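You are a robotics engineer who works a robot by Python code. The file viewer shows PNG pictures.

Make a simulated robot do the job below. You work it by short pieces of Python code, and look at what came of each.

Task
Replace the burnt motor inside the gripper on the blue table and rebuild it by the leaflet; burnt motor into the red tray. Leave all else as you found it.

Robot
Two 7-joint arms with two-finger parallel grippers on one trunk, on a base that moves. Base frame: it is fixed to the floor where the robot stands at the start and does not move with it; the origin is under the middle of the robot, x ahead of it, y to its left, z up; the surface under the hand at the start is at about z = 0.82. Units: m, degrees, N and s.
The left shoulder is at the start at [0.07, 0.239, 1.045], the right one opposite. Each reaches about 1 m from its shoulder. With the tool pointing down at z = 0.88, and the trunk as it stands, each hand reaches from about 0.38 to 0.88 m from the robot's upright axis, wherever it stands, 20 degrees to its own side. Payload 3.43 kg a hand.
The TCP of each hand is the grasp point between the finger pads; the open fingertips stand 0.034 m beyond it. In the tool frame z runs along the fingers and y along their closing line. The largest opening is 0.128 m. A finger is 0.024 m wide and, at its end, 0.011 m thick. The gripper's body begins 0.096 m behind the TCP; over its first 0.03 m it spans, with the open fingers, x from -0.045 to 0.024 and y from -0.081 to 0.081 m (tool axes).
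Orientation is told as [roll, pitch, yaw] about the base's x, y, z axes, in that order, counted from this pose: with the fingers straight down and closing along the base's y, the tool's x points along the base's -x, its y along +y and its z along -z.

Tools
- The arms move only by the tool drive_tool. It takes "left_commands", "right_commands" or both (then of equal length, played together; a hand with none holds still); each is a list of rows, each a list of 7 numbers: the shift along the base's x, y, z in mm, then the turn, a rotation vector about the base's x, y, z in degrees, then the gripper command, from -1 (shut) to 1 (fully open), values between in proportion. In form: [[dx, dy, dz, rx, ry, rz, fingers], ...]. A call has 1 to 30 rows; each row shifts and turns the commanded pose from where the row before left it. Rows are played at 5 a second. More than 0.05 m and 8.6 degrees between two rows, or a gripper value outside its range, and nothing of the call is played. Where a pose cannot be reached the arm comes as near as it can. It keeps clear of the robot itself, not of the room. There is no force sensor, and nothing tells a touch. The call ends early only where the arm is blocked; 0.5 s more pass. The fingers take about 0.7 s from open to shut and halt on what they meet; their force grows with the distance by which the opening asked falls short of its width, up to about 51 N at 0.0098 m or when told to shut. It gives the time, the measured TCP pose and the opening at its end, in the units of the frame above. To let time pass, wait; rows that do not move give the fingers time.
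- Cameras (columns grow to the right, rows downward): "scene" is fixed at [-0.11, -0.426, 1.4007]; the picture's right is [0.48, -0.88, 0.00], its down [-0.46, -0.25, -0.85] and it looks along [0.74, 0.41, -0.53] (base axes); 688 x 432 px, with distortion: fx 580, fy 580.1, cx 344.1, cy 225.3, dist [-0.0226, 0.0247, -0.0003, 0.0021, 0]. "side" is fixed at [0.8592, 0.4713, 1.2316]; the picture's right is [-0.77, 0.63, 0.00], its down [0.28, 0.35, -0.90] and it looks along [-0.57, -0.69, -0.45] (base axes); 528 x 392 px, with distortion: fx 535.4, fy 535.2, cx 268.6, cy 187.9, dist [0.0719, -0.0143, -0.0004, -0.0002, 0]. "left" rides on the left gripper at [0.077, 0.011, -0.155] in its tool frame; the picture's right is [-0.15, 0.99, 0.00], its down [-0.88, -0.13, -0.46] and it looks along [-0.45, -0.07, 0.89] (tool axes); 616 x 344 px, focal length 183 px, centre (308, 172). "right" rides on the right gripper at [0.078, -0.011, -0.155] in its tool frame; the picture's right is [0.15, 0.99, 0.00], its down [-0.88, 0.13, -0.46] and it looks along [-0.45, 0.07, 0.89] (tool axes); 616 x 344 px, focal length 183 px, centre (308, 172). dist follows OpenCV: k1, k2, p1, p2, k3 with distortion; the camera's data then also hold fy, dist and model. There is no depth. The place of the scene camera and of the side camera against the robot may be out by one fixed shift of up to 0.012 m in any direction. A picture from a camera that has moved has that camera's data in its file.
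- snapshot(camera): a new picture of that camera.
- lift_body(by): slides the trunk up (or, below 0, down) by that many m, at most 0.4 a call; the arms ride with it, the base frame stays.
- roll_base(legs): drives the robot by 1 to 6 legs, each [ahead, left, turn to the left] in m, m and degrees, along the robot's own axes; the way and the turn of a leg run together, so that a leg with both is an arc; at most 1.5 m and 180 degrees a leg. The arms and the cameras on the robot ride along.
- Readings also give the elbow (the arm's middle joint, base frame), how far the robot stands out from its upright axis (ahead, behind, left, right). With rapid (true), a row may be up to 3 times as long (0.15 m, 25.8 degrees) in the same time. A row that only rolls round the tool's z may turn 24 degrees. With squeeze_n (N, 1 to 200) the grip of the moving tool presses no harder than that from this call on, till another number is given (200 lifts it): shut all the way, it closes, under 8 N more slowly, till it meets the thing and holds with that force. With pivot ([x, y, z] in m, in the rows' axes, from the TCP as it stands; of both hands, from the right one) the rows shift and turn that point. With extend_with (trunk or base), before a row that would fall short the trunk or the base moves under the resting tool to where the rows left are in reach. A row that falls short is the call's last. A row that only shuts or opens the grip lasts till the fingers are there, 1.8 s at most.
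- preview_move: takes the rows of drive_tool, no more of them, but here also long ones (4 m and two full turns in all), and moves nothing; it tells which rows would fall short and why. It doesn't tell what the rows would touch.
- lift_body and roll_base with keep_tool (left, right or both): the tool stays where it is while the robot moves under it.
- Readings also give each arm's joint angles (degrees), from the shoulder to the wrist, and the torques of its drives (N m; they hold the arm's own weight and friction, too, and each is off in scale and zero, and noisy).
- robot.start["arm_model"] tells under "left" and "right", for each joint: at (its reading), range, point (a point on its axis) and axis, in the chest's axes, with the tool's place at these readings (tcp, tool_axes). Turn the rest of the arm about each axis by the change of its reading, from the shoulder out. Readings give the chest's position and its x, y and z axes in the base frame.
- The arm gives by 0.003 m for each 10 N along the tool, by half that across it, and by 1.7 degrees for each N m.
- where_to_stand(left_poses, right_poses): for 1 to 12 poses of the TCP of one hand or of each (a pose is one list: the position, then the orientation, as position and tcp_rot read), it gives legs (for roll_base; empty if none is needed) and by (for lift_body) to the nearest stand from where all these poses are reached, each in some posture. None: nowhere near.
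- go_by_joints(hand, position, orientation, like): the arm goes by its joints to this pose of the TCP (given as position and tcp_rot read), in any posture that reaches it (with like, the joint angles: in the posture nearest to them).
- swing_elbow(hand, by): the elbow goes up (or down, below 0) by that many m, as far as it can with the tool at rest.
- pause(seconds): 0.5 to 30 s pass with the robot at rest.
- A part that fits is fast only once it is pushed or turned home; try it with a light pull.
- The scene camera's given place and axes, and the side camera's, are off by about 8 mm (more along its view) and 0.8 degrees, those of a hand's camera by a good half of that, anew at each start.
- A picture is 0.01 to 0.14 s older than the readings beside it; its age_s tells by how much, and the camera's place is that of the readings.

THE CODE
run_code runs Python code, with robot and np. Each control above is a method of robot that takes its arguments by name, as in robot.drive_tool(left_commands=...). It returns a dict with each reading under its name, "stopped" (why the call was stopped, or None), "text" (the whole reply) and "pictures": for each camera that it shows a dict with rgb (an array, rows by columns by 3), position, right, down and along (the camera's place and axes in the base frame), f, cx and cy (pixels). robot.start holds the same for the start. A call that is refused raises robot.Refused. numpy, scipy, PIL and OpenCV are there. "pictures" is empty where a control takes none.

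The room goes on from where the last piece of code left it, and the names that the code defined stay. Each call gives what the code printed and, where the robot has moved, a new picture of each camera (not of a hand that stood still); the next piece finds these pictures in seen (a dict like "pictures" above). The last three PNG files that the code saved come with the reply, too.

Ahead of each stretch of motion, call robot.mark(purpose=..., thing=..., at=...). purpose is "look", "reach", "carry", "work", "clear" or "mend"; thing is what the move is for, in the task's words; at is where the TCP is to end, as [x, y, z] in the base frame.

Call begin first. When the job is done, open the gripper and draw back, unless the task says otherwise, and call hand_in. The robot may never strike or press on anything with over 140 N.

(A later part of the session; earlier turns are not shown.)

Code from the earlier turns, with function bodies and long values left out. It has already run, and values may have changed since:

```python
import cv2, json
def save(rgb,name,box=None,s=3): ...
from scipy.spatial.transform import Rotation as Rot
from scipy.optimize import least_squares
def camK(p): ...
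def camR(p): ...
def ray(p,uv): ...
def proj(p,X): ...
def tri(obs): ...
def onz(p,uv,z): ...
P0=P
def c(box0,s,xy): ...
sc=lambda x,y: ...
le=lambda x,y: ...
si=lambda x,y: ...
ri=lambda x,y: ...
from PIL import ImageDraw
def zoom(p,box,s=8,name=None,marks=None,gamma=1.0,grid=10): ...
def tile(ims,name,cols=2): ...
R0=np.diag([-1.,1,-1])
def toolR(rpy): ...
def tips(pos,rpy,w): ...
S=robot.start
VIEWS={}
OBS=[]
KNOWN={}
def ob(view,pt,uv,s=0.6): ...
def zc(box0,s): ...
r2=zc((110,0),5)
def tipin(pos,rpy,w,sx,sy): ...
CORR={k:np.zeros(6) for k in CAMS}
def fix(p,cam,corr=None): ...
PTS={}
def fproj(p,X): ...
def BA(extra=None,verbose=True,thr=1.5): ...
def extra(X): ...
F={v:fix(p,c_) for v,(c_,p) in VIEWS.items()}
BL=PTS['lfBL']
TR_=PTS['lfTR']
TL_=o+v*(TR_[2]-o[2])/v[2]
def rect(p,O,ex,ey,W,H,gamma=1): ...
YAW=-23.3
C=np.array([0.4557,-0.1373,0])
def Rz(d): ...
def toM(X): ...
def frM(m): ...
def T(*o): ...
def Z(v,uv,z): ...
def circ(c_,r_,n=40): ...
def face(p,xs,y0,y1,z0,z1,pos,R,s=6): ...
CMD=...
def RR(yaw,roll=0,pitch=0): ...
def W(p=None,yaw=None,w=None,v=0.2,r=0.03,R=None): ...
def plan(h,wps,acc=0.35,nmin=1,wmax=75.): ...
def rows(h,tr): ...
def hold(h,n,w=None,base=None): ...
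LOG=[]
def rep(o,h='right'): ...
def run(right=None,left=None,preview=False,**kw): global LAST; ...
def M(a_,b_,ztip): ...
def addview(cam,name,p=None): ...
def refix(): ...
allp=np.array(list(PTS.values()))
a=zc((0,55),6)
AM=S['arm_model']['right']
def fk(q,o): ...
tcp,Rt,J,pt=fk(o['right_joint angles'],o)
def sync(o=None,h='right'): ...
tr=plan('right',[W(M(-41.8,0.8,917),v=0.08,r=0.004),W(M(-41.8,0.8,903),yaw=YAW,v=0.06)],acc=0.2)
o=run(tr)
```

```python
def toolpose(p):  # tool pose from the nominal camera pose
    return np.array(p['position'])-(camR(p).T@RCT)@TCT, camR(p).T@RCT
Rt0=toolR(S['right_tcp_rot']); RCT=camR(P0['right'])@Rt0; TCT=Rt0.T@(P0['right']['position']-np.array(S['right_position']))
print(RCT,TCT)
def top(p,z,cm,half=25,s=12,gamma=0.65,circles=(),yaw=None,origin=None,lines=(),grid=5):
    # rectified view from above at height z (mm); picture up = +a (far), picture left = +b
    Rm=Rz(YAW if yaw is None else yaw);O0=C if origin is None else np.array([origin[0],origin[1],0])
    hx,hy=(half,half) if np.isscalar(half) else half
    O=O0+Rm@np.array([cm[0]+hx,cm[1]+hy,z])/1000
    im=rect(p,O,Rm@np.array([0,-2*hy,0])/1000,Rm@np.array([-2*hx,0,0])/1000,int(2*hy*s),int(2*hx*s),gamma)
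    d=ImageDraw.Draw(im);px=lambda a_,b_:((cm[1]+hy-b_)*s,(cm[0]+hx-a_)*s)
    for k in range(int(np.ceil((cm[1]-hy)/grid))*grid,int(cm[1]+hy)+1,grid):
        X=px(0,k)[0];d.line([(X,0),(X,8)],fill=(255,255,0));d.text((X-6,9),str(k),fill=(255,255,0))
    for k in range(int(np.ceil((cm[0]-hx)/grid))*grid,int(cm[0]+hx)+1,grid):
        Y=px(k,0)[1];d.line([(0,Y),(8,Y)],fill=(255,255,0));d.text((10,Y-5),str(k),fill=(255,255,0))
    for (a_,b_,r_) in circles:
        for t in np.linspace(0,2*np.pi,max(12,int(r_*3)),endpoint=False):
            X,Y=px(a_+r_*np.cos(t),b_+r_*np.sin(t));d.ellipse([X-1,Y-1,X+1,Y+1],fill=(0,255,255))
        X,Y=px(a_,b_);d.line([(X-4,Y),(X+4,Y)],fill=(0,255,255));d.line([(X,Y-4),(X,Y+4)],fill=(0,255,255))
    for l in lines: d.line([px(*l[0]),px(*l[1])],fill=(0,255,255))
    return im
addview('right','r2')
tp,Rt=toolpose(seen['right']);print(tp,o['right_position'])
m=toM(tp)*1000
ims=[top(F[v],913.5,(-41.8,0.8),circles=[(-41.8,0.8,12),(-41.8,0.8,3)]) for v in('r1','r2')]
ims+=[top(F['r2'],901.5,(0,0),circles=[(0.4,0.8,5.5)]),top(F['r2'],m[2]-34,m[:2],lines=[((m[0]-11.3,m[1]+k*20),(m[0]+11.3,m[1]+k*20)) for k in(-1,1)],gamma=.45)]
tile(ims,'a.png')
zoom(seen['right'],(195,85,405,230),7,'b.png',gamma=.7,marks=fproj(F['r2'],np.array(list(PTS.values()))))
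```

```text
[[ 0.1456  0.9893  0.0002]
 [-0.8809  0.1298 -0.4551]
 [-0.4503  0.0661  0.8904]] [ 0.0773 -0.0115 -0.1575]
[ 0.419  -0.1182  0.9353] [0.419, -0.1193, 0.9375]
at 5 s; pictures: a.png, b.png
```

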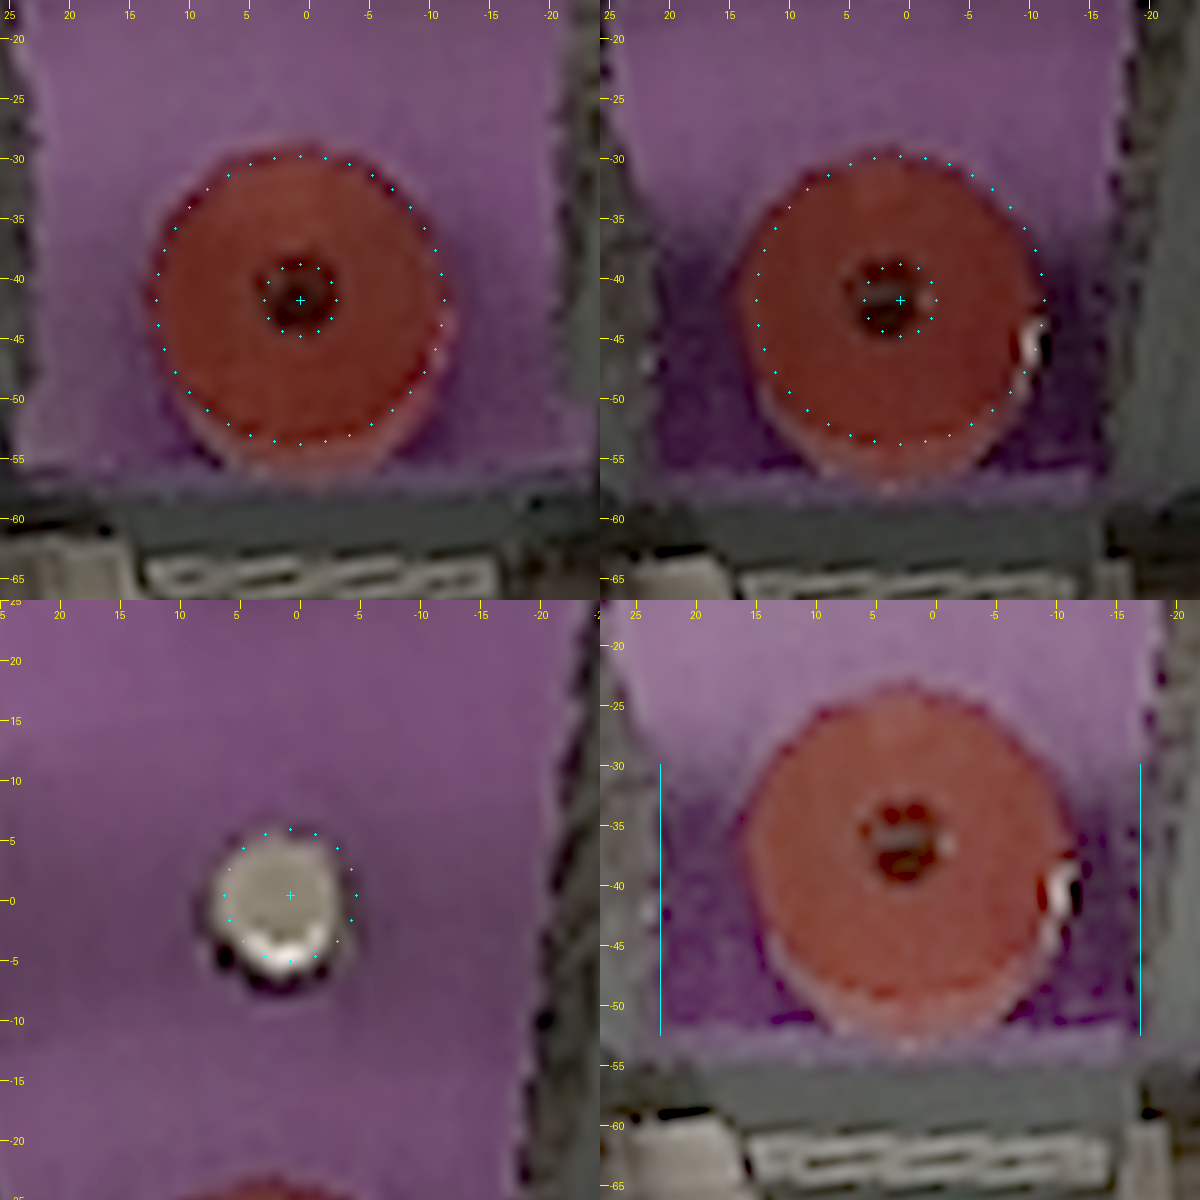

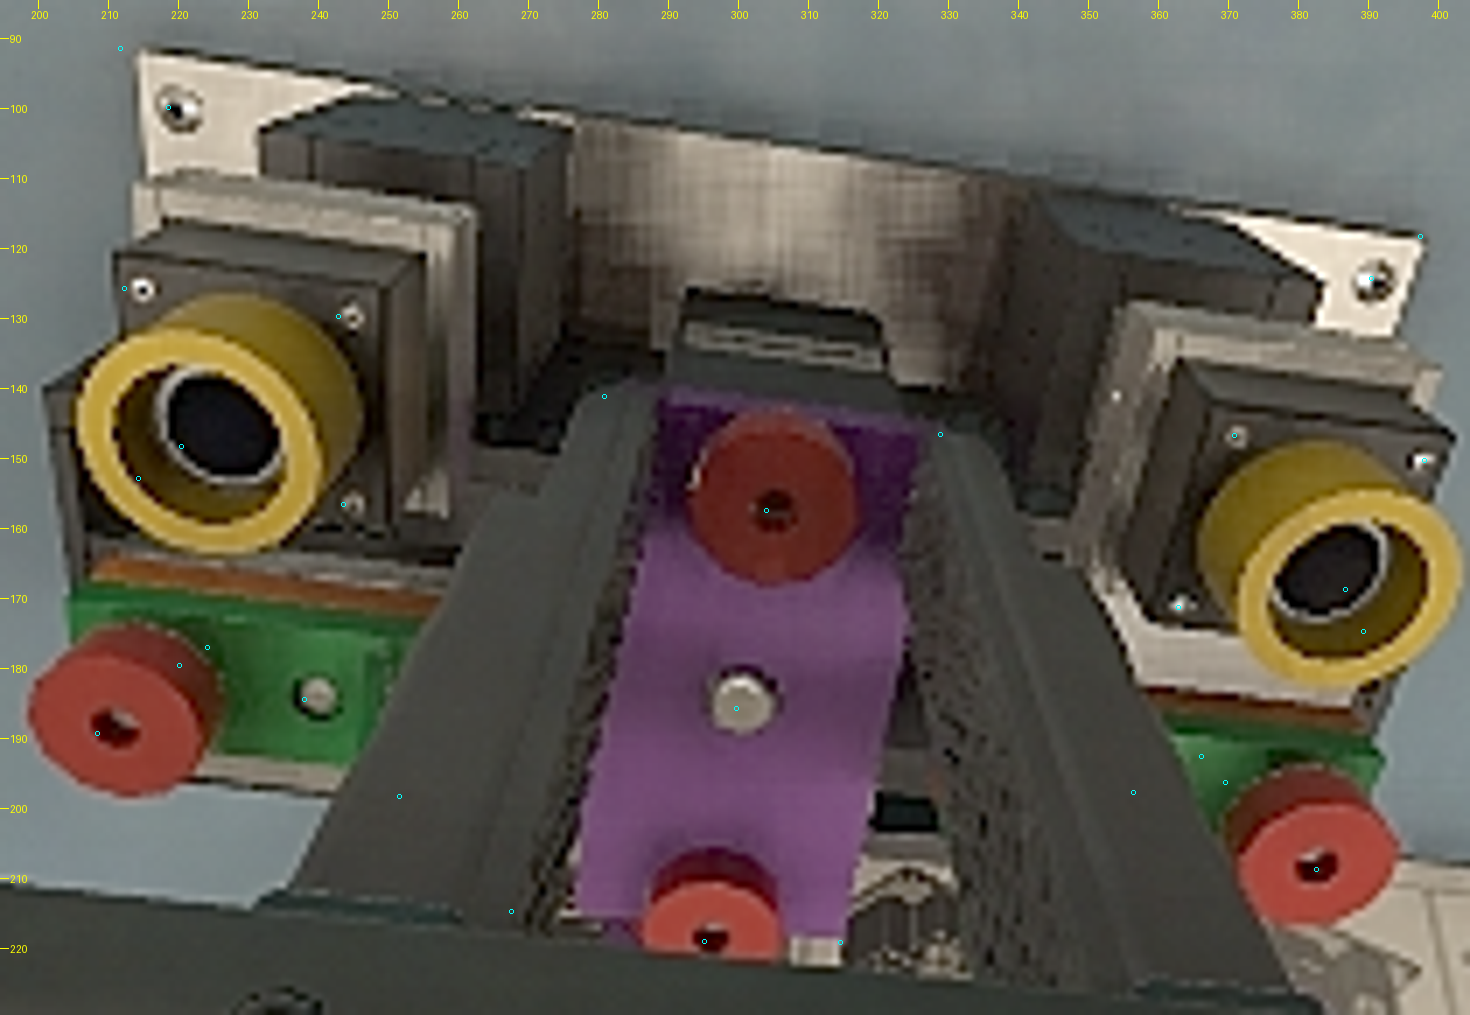

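```python
CMD['right']['p']=CMD['right']['p']+np.array([0.0016,-0.00015,0])
TCT=np.array([0.078,-0.011,-0.155])
POSE={}
def snap(name,cam='right'):
    p=robot.snapshot(camera=cam)['pictures'][cam]; addview(cam,name,p); POSE[name]=dict(CMD['right']); return p
POSE['r2']=dict(CMD['right'])
def cur(): return toM(CMD['right']['p'])*1000-[0,0,34]
print(cur())
def lin(dm,n,w=None,base=None,prof=True,yaw=YAW):
    b_=base or CMD['right'];out=[]
    for k in range(1,n+1):
        t=k/n; t=(t*t*(3-2*t)*0.6+0.4*t) if prof else t
        out.append(dict(p=b_['p']+Rz(yaw)@np.array(dm)/1000*t,R=b_['R'],w=b_['w'] if w is None else w))
    return out
tr=lin([-0.4,-0.8,-0.3],1,w=0.030);tr+=hold('right',3,w=0.0,base=tr[-1])
o=run(tr);snap('n1_grip')
robot.mark(purpose='work',thing='near red cap: pull it off its stud',at=M(-41.8,0.8,925).tolist())
o=run(lin([0,0,8],4));snap('n1_pull')
tile([zoom(F[v],(255,120,355,225),7,gamma=.7) for v in('n1_grip','n1_pull')],'a.png')
```

```text
[-40.2712   1.2951 903.    ]
t=6.8 stop=None pos=[ 0.4179 -0.1191  0.9366] M=[-41.9   1.8 936.6] err=[-0.6  1.7 -0.1] rot=[-0.2, 0.1, -23.4] w=0.0243
   q=[-56.8, 146.6, 74.8, 130.9, -66.2, 75.9, -65.8] tau=[21.85, 2.68, 8.38, -4.37, -0.33, -0.13, -0.24]
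t=7.9 stop=None pos=[ 0.418  -0.1191  0.9366] M=[-41.8   1.8 936.6] err=[-0.5  1.7 -8.1] rot=[-0.2, 0.5, -23.4] w=0.0243
   q=[-56.6, 146.6, 74.7, 130.9, -65.8, 75.8, -66.0] tau=[30.04, 0.33, 13.14, -6.9, -0.44, 0.49, -0.27]
at 8 s; pictures: scene, right, side, a.png
```

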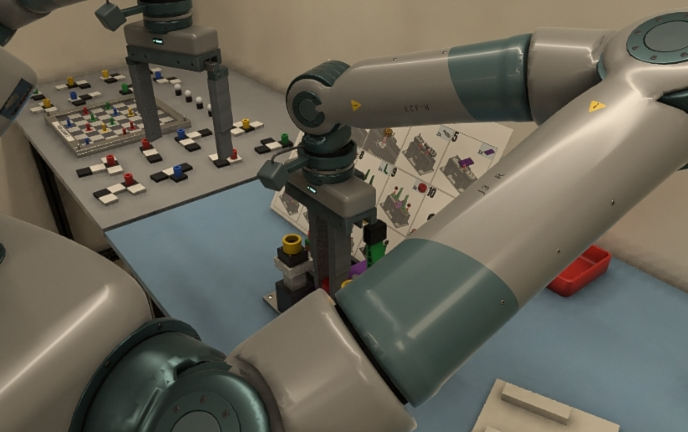

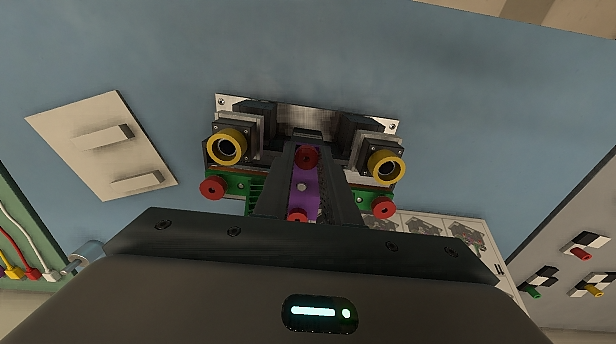

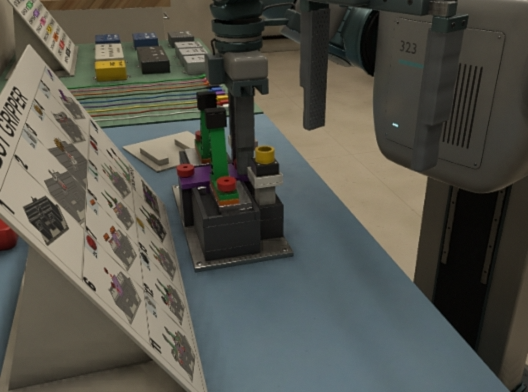

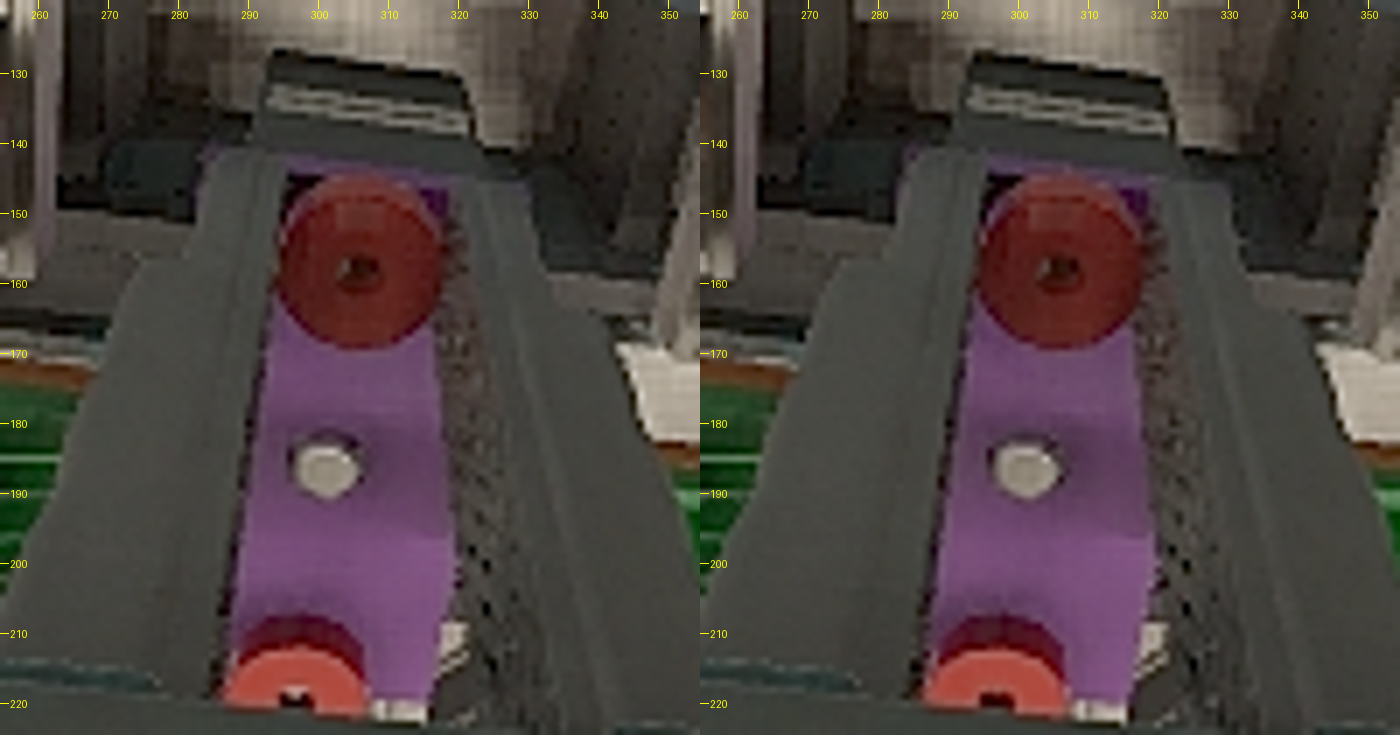

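```python
TAU0=np.array(LOG[-2]['right_joint torques'])
def force(o=None,tau0=None):
    o=o or LAST; J=fk(o['right_joint angles'],o)[2]; d=np.array(o['right_joint torques'])-(TAU0 if tau0 is None else tau0)
    w=np.array([1,1,1,1,4,4,6.]); f=np.linalg.lstsq(J[:3].T*w[:,None],d*w,rcond=None)[0]; return (f@Rz(YAW)).round(1)
print(force())
o=run(lin([0,0,5],3));snap('n1_pull2');print(force())
tile([zoom(F[v],(255,120,355,225),7,gamma=.7) for v in('n1_grip','n1_pull2')],'a.png')
```

```text
[ 1.6 -2.4 22. ]
t=8.8 stop=None pos=[ 0.4187 -0.119   0.9388] M=[-41.2   2.2 938.8] err=[  0.2   1.8 -10.9] rot=[-0.2, 0.6, -23.4] w=0.0243
   q=[-56.3, 146.5, 74.8, 130.7, -65.3, 75.9, -66.3] tau=[31.45, 0.44, 14.67, -7.23, -0.07, 0.8, -0.27]
[ 0.6 -4.  27.3]
at 9 s; pictures: scene, side, a.png
```

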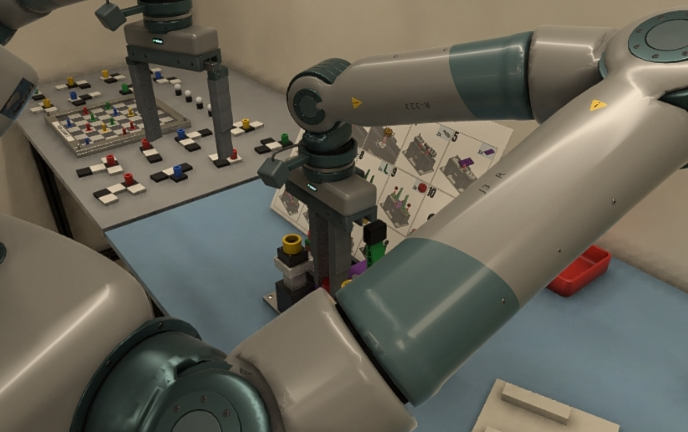

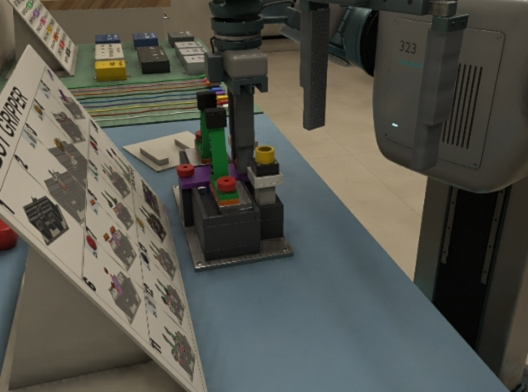

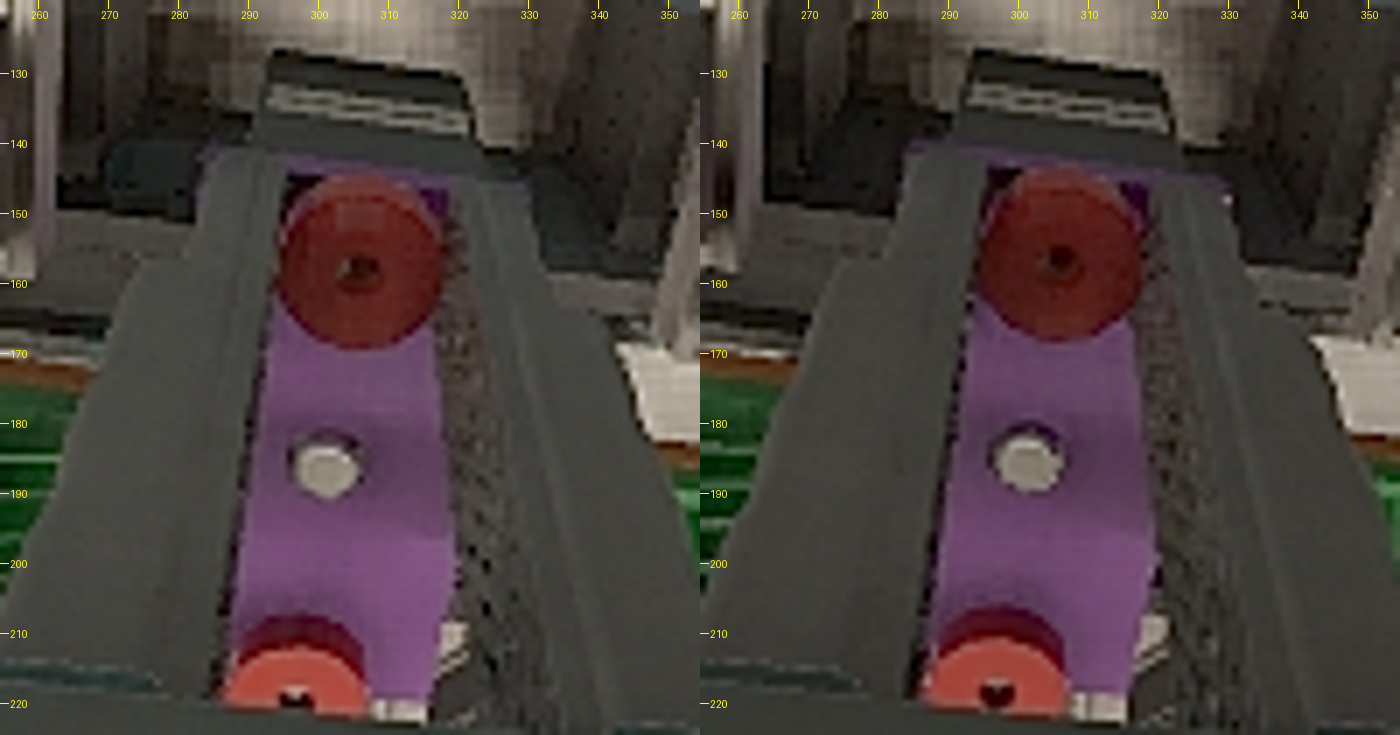

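```python
def shift(A,B,box):
    a_=cv2.cvtColor(np.asarray(A['rgb']),cv2.COLOR_RGB2GRAY).astype(np.float32);b_=cv2.cvtColor(np.asarray(B['rgb']),cv2.COLOR_RGB2GRAY).astype(np.float32)
    A_=np.asarray(A['rgb']).astype(np.float32);B_=np.asarray(B['rgb']).astype(np.float32)
    x0,y0,x1,y1=box;T_=A_[y0:y1,x0:x1];xs,ys=np.meshgrid(np.arange(x0,x1,dtype=np.float32),np.arange(y0,y1,dtype=np.float32))
    from scipy.ndimage import map_coordinates,gaussian_filter
    A_=gaussian_filter(A_,(0.7,0.7,0));B_=gaussian_filter(B_,(0.7,0.7,0));T_=A_[y0:y1,x0:x1]
    def r_(d):
        I=np.stack([map_coordinates(B_[...,k],[ys+d[1],xs+d[0]],order=1) for k in range(3)],-1); return (I*d[2]-T_).ravel()
    return least_squares(r_,[0.1,0.1,1.]).x[:2].round(2)
for nm,box in dict(nut_far_edge=(297,163,315,173),hole=(300,153,312,164),shaft=(294,180,309,193),farnut=(289,205,306,219),scR=(213,93,229,108),hoodR=(205,125,250,167),hoodL=(365,147,407,187),label=(293,125,320,140),body=(225,224,243,240)).items():
    print(nm,shift(F['n1_grip'],F['n1_pull'],box),shift(F['n1_grip'],F['n1_pull2'],box))
tile([zoom(p,(305,260,355,305),12,gamma=.6) for p in(P0['scene'],seen['scene'])]+[zoom(p,(220,140,270,185),12,gamma=.6) for p in(P0['side'],seen['side'])],'a.png')
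rect(F['sc1'],TL_,TR_-TL_,BL-TL_,1400,1050,0.85).save('b.png')
```

```text
nut_far_edge [0.09 0.09] [-0.01 -1.12]
hole [0.1  0.08] [0.11 0.06]
shaft [0.04 0.08] [ 0.21 -0.79]
farnut [0.1  0.09] [ 0.   -1.12]
scR [0.05 0.19] [0.77 0.06]
hoodR [ 0.01 -0.26] [ 1.33 -1.66]
hoodL [ 0.05 -0.18] [-0.96 -1.76]
label [-0.11  0.19] [ 0.26 -0.15]
body [0.02 0.02] [0.07 0.06]
at 9 s; pictures: a.png, b.png
```

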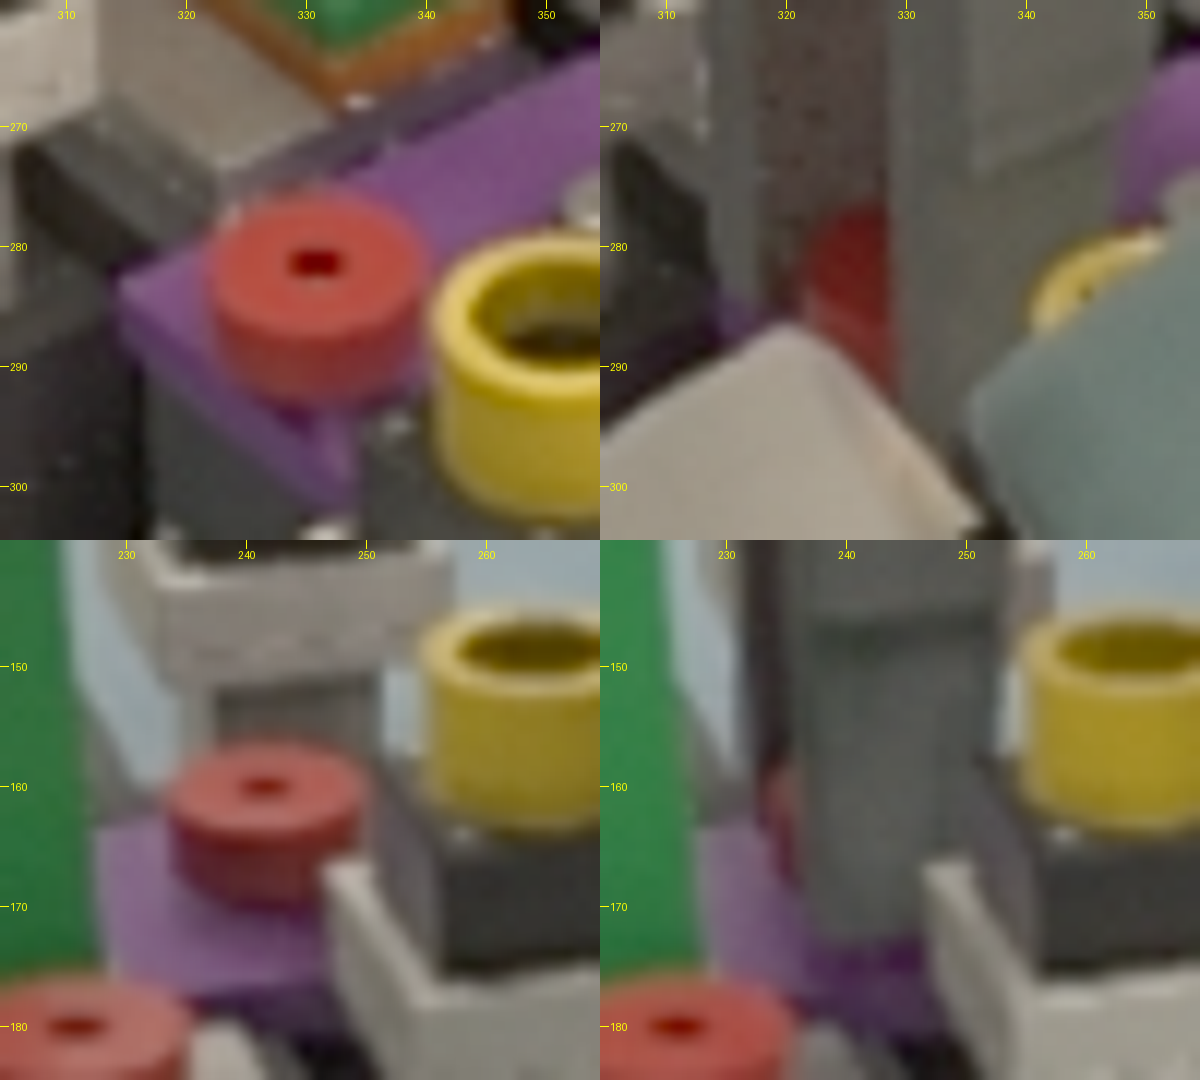

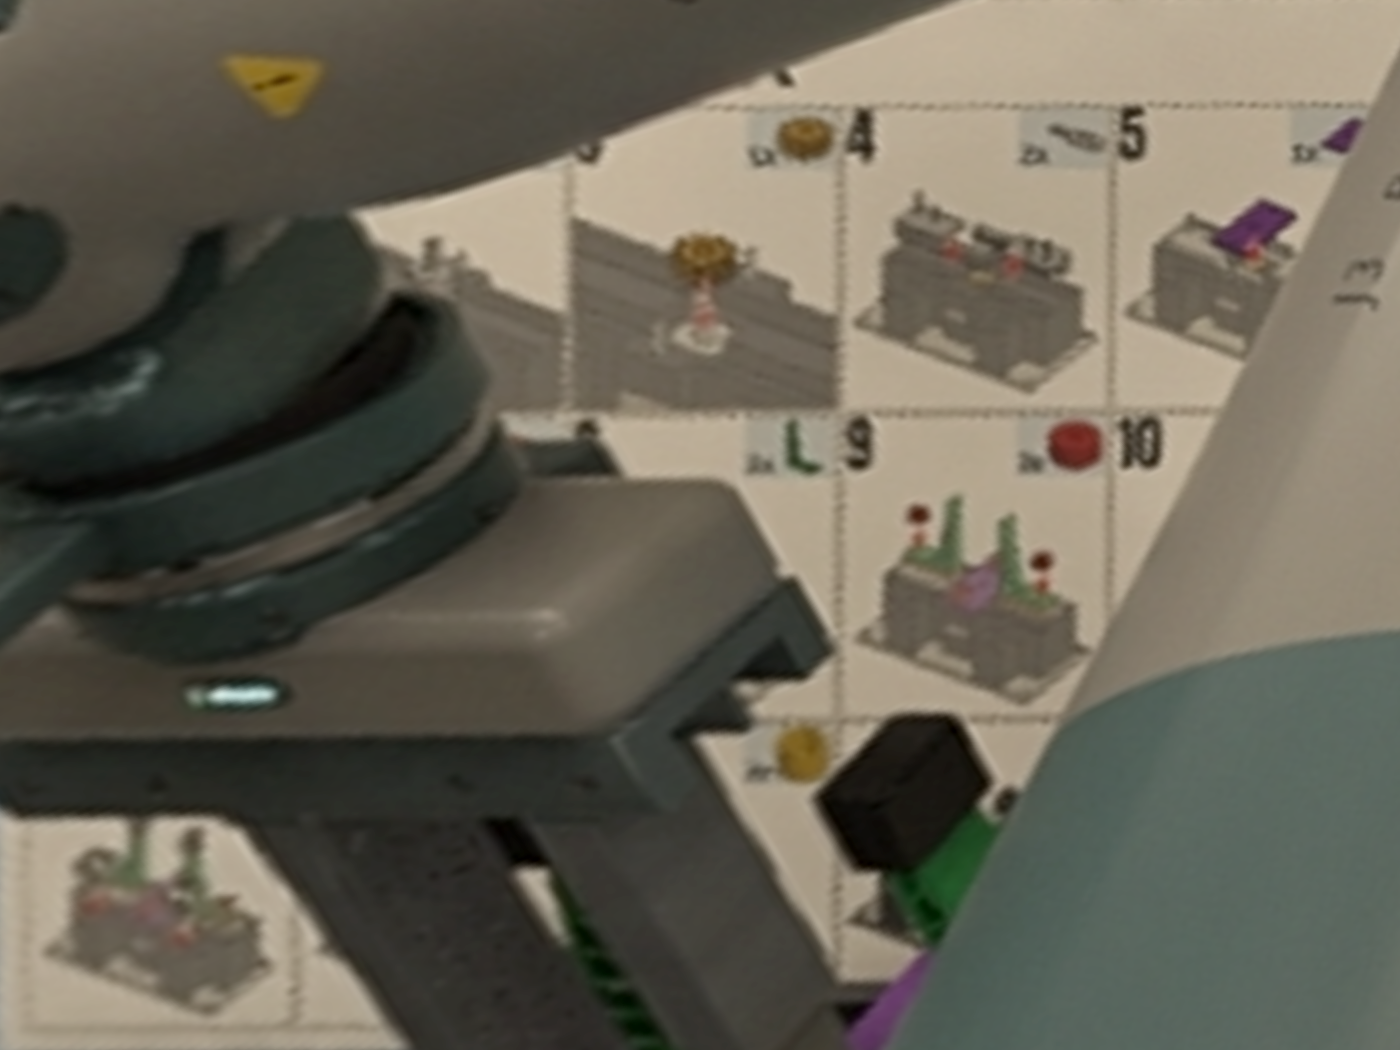

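```python
def turn(deg,n,dz=0,base=None):
    b_=base or CMD['right'];out=[]
    for k in range(1,n+1):
        t=k/n; out.append(dict(p=b_['p']+np.array([0,0,dz/1000*t]),R=Rot.from_euler('z',deg*t,degrees=True)*b_['R'],w=b_['w']))
    return out
robot.mark(purpose='work',thing='near red cap: turn it loose',at=M(-41.8,0.8,908).tolist())
tr=lin([0,0.5,-8],2);tr+=turn(45,4,base=tr[-1])
o=run(tr);print(force());snap('n1_turn')
tile([zoom(F[v],(255,120,355,225),7,gamma=.7) for v in('n1_grip','n1_turn')],'a.png')
```

```text
t=10.6 stop=None pos=[ 0.418  -0.1192  0.9401] M=[-41.8   1.7 940.1] err=[-0.7  1.1 -1.6] rot=[0.0, 0.5, 21.2] w=0.0241
   q=[-56.7, 146.5, 75.3, 130.5, -65.6, 76.5, -111.0] tau=[25.15, 1.65, 10.64, -5.95, -1.0, -0.06, -0.27]
[2.6 0.8 8.3]
at 11 s; pictures: scene, right, side, a.png
```

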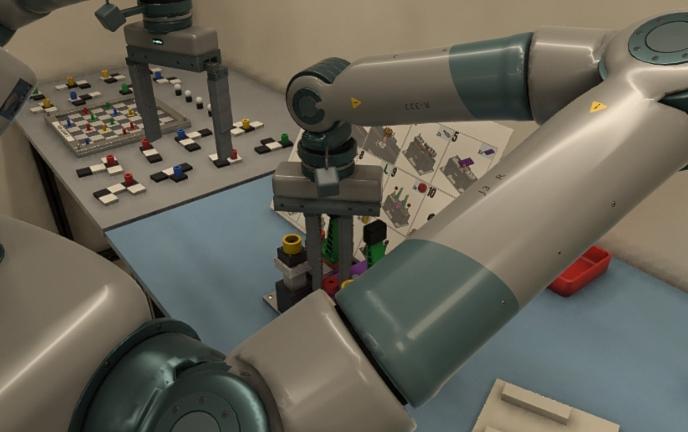

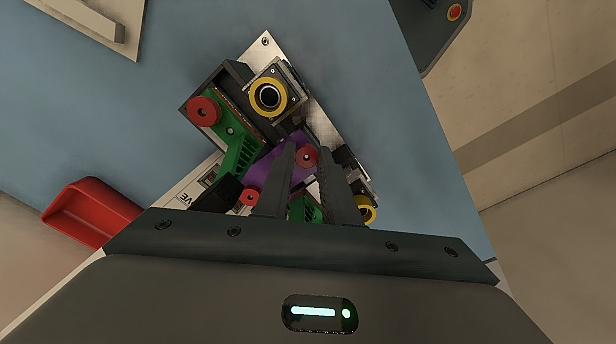

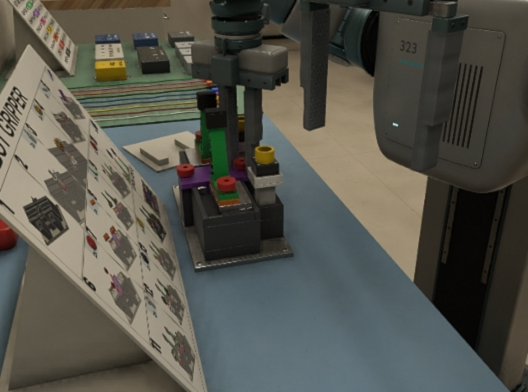

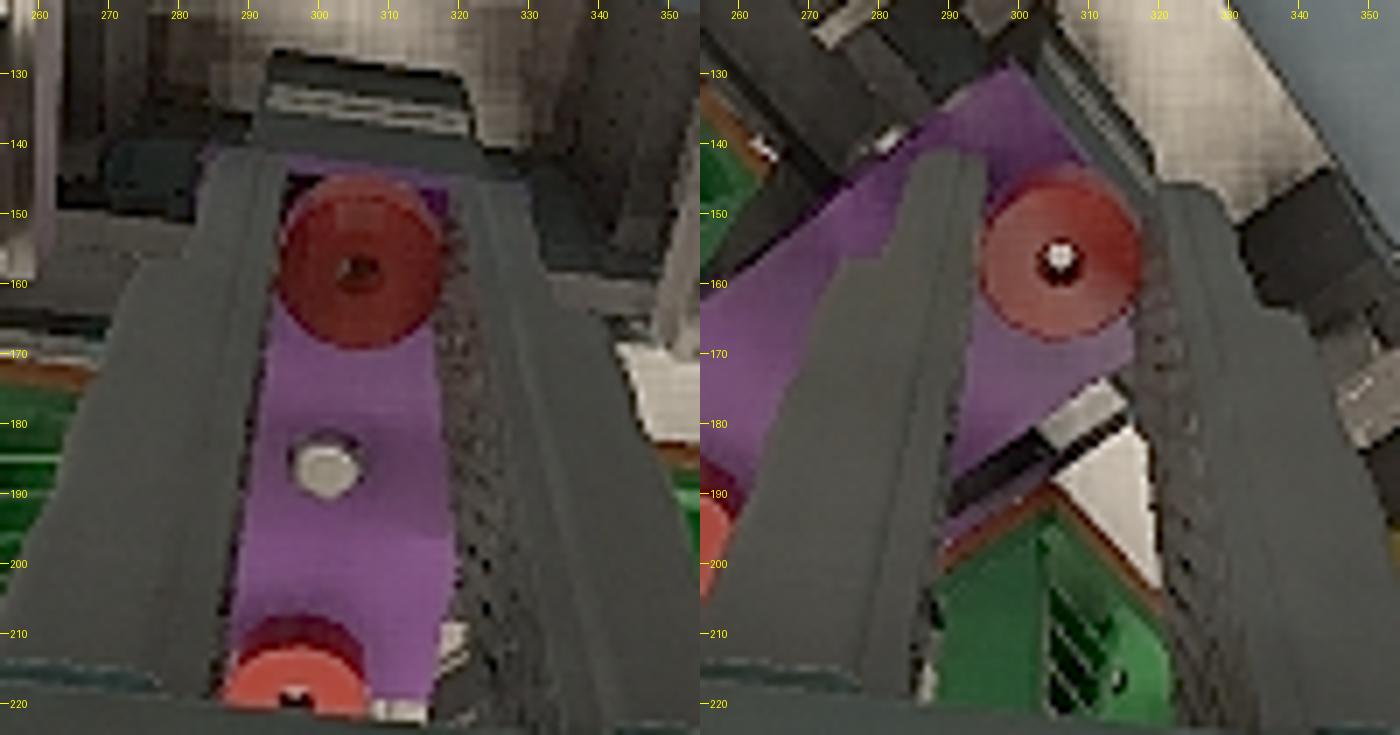

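```python
tile([zoom(p,(305,260,355,305),12,gamma=.6) for p in(P0['scene'],seen['scene'])]+[zoom(p,(220,140,270,185),12,gamma=.6) for p in(P0['side'],seen['side'])],'a.png')
print(shift(P0['scene'],seen['scene'],(327,274,336,285)),shift(P0['side'],seen['side'],(238,154,245,164)))
print(shift(F['n1_pull2'],F['n1_turn'],(297,163,315,173)))
zoom(seen['right'],(170,20,390,235),6,'b.png',gamma=.7,marks=fproj(F['n1_turn'],np.array(list(PTS.values()))))
for l in LOG: print(l['right_joint torques'],l['right_tcp_rot'],l['right_position'])
```

```text
[0.12 0.1 ] [0.08 0.06]
[0.07 0.14]
[21.4, 2.83, 8.08, -3.86, 0.12, 0.05, -0.2] [0.0, 0.1, -23.3] [0.4149, -0.12, 0.9624]
[21.31, 2.45, 7.82, -3.37, -0.05, -0.13, -0.2] [-0.1, 0.1, -23.3] [0.419, -0.1193, 0.9375]
[21.85, 2.68, 8.38, -4.37, -0.33, -0.13, -0.24] [-0.2, 0.1, -23.4] [0.4179, -0.1191, 0.9366]
[30.04, 0.33, 13.14, -6.9, -0.44, 0.49, -0.27] [-0.2, 0.5, -23.4] [0.418, -0.1191, 0.9366]
[31.45, 0.44, 14.67, -7.23, -0.07, 0.8, -0.27] [-0.2, 0.6, -23.4] [0.4187, -0.119, 0.9388]
[25.15, 1.65, 10.64, -5.95, -1.0, -0.06, -0.27] [0.0, 0.5, 21.2] [0.418, -0.1192, 0.9401]
at 11 s; pictures: a.png, b.png
```

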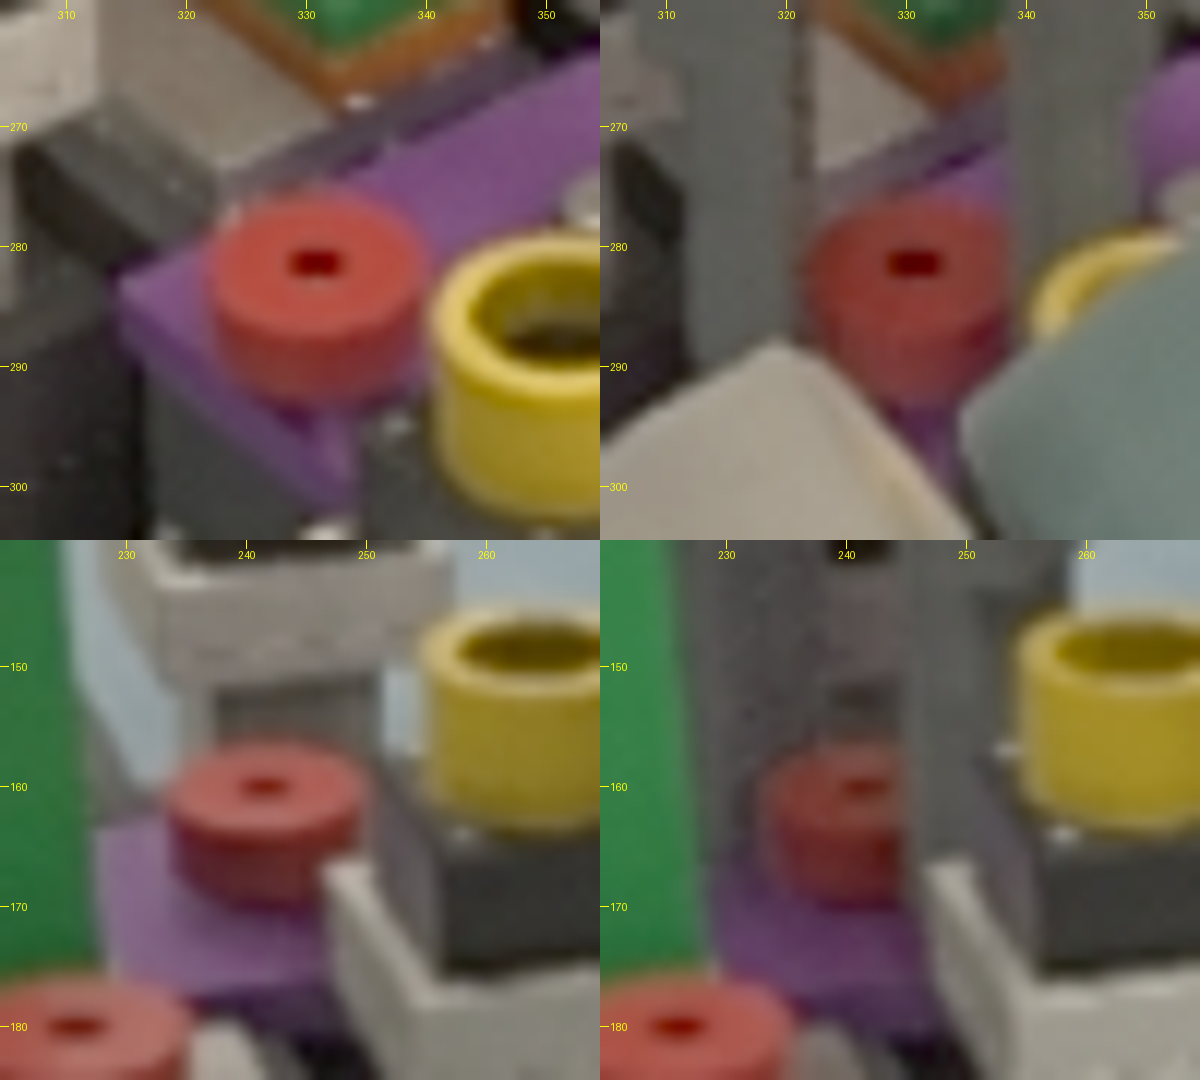

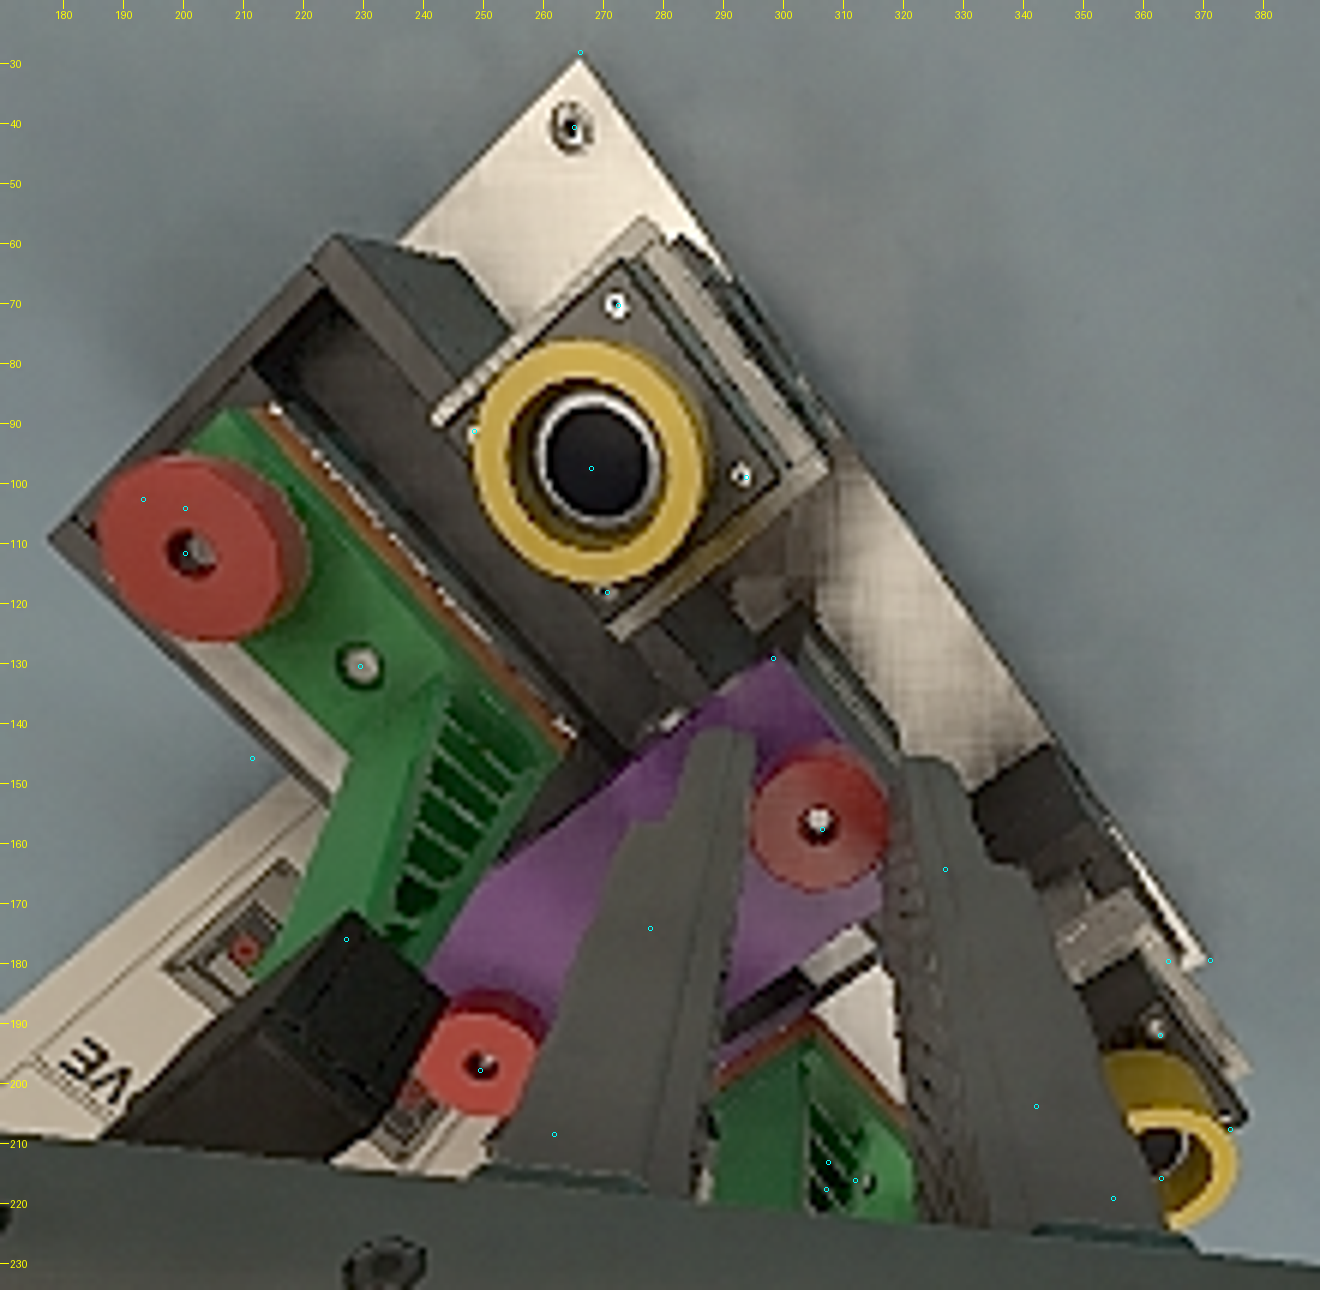

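```python
def cen(p,c0,rx=3.5,ry=2.6,ch=0):
    I=np.asarray(p['rgb']).astype(float)[...,ch];c0=np.array(c0,float)
    for _ in range(4):
        ys,xs=np.mgrid[int(c0[1])-6:int(c0[1])+7,int(c0[0])-6:int(c0[0])+7];d=np.hypot((xs-c0[0])/rx,(ys-c0[1])/ry)
        v=I[ys,xs];ring=(d>0.9)&(d<1.3);A=np.c_[np.ones(ring.sum()),xs[ring],ys[ring]];k=np.linalg.lstsq(A,v[ring],rcond=None)[0]
        w=np.clip(k[0]+k[1]*xs+k[2]*ys-v,0,None)*(d<1);c0=np.array([(w*xs).sum(),(w*ys).sum()])/w.sum()
    return c0.round(2)
ss=[robot.snapshot(camera='scene')['pictures']['scene'] for _ in range(3)];sd=[robot.snapshot(camera='side')['pictures']['side'] for _ in range(3)]
print(cen(P0['scene'],(331,281.3)),[cen(p,(331,281.3)) for p in ss])
print(cen(P0['side'],(241.6,160),2.8,1.8),[cen(p,(241.6,160),2.8,1.8) for p in sd])
from scipy.ndimage import map_coordinates,gaussian_filter
def shift(A,B,box,rng=3):
    A_=gaussian_filter(np.asarray(A['rgb']).astype(float),(0.6,0.6,0));B_=gaussian_filter(np.asarray(B['rgb']).astype(float),(0.6,0.6,0))
    x0,y0,x1,y1=box;ys,xs=np.mgrid[y0:y1,x0:x1].astype(float);nrm=lambda I:(I-I.mean((0,1)))/(I-I.mean((0,1))).std()
    T_=nrm(A_[y0:y1,x0:x1]);Bc=B_[max(y0-12,0):y1+12,max(x0-12,0):x1+12];oy,ox=max(y0-12,0),max(x0-12,0)
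    f=lambda d:(nrm(np.stack([map_coordinates(Bc[...,k],[ys+d[1]-oy,xs+d[0]-ox],order=3) for k in range(3)],-1))-T_).ravel()
    g=min(((np.sum(f((i,j))**2),i,j) for i in range(-rng,rng+1) for j in range(-rng,rng+1)))
    return (least_squares(lambda d:f(d-10),np.array(g[1:],float)+10,diff_step=1e-3).x-10).round(2)
print(shift(P0['scene'],ss[0],(326,278,336,290)),shift(P0['side'],sd[0],(236,157,244,174)))
print(shift(F['n1_grip'],F['n1_pull2'],(297,163,315,173)),shift(F['n1_pull2'],F['n1_turn'],(297,163,315,173)))
tile([zoom(F[v],(288,138,324,174),16,gamma=.6,grid=5) for v in('r2','n1_grip','n1_pull2','n1_turn')],'a.png')
for _ in range(3):
    r_=robot.snapshot(camera='right');print(r_.get('right_joint torques'),r_.get('right_position'))
```

```text
[330.86 281.46] [array([330.74, 281.43]), array([330.77, 281.44]), array([330.72, 281.45])]
[241.7  160.22] [array([241.43, 160.37]), array([241.44, 160.36]), array([241.6 , 160.33])]
[-0.   0.2] [0.75 0.02]
[-0.04 -1.28] [-0.5   0.38]
None None
None None
None None
at 11 s; pictures: a.png
```

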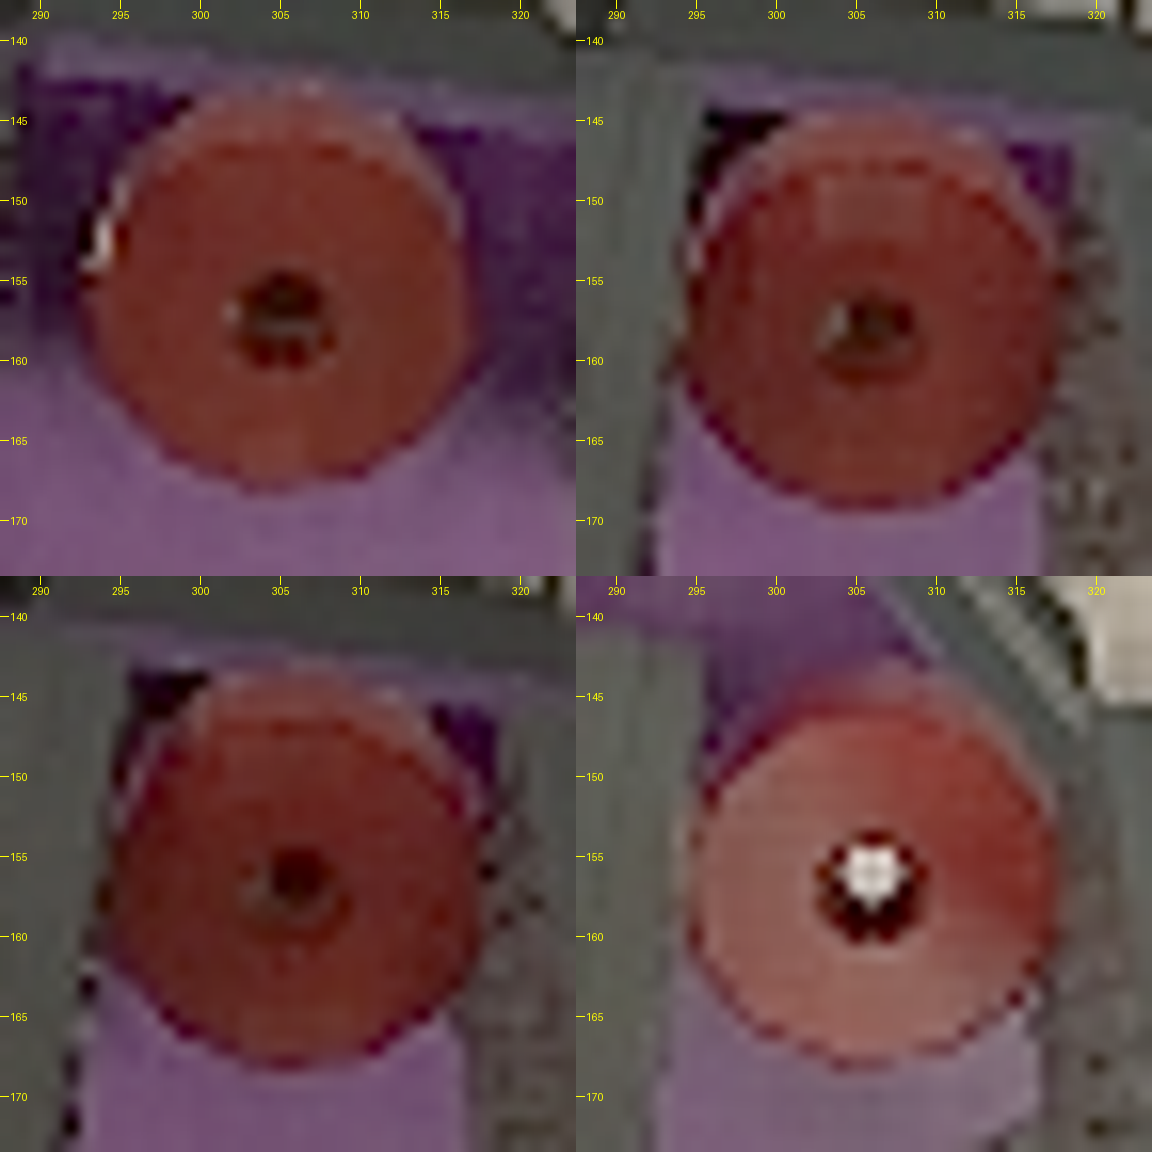

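```python
a=zc((170,20),6)
OB={'n1_turn':{n:a(*xy) for n,xy in dict(nutF=(481,1065),nutR=(191,553),yelR=(590,461),plNR=(580,58),scNR=(571,127),pinR=(360,666),cR1=(616,304),cR3=(741,474),cR4=(604,592),cR2=(472,432),cL1=(1156,1028),brNR=(773,653)).items()}}
a=zc((195,85),7)
OB['r2']={n:a(*xy) for n,xy in dict(nutN=(774,511),nutF=(711,938),nutL=(1316,865),nutR=(114,728),yelL=(1350,588),yelR=(199,440),shaft=(742,705),plNL=(1425,238),plNR=(137,49),scNL=(1373,281),scNR=(179,109),pinR=(317,696),cR1=(142,289),cR3=(351,316),cR4=(352,504),cL1=(1237,436),cL4=(1423,461),cL2=(1181,605)).items()}
OB['r1']={o_[1]:o_[2:4] for o_ in OBS if o_[0]=='r1'};OB['right0']={o_[1]:o_[2:4] for o_ in OBS if o_[0]=='right0' and o_[1] not in KNOWN}
def pnp(v,obs,sig=(0.002,0.01)):
    p=F[v];ns=[n for n in obs if n in PTS];X=np.array([PTS[n] for n in ns]);uv=np.array([obs[n] for n in ns])
    f=lambda x:np.r_[(fproj(fix(p,None,x),X)-uv).ravel()/0.4,x[:3]/sig[0],x[3:]/sig[1]]
    s=least_squares(f,np.zeros(6),loss='soft_l1',x_scale=0.001);q=fix(p,None,s.x)
    # back to tool
    x=CORR['right'];Rn=Rot.from_rotvec(x[3:]).as_matrix().T@camR(q);pos=q['position']-Rn.T@x[:3];Rt=Rn.T@RCT
    return q,pos-Rt@TCT,Rot.from_matrix(Rt@R0).as_euler('xyz',degrees=True),np.sqrt(np.mean((fproj(q,X)-uv)**2))
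for v in('r1','r2','n1_turn'):
    q,tp,e,rms=pnp(v,OB[v]);print(v,(toM(tp)*1000).round(1),e.round(2),rms.round(2))
def carry(vsrc,obs,vdst,skip=()):
    out={}
    for n,uv in obs.items():
        if n in skip: continue
        x,y=int(round(uv[0])),int(round(uv[1]));h=5 if not n.startswith('yel') else 18
        out[n]=np.array(uv)+shift(F[vsrc],F[vdst],(x-h,y-h,x+h+1,y+h+1))
    return out
for v in('n1_grip','n1_pull','n1_pull2'):
    OB[v]=carry('r2',OB['r2'],v,skip=('nutN','nutF'));q,tp,e,rms=pnp(v,OB[v]);print(v,(toM(tp)*1000).round(1),e.round(2),rms.round(2))
```

```text
r1 [-42.5  -0.2 963.2] [ -0.09  -0.06 -23.4 ] 0.17
r2 [-41.1   1.6 939.6] [ -0.21  -0.08 -23.36] 0.24
n1_turn [-41.    0.6 941.7] [-0.07  0.36 21.25] 0.31
n1_grip [-41.7   0.7 938. ] [ -0.33   0.02 -23.35] 0.24
n1_pull [-41.6   0.7 938.1] [ -0.35   0.26 -23.37] 0.24
n1_pull2 [-41.4   0.6 940.6] [ -0.32   0.42 -23.35] 0.29
at 11 s; pictures: none, as the robot has not moved
```

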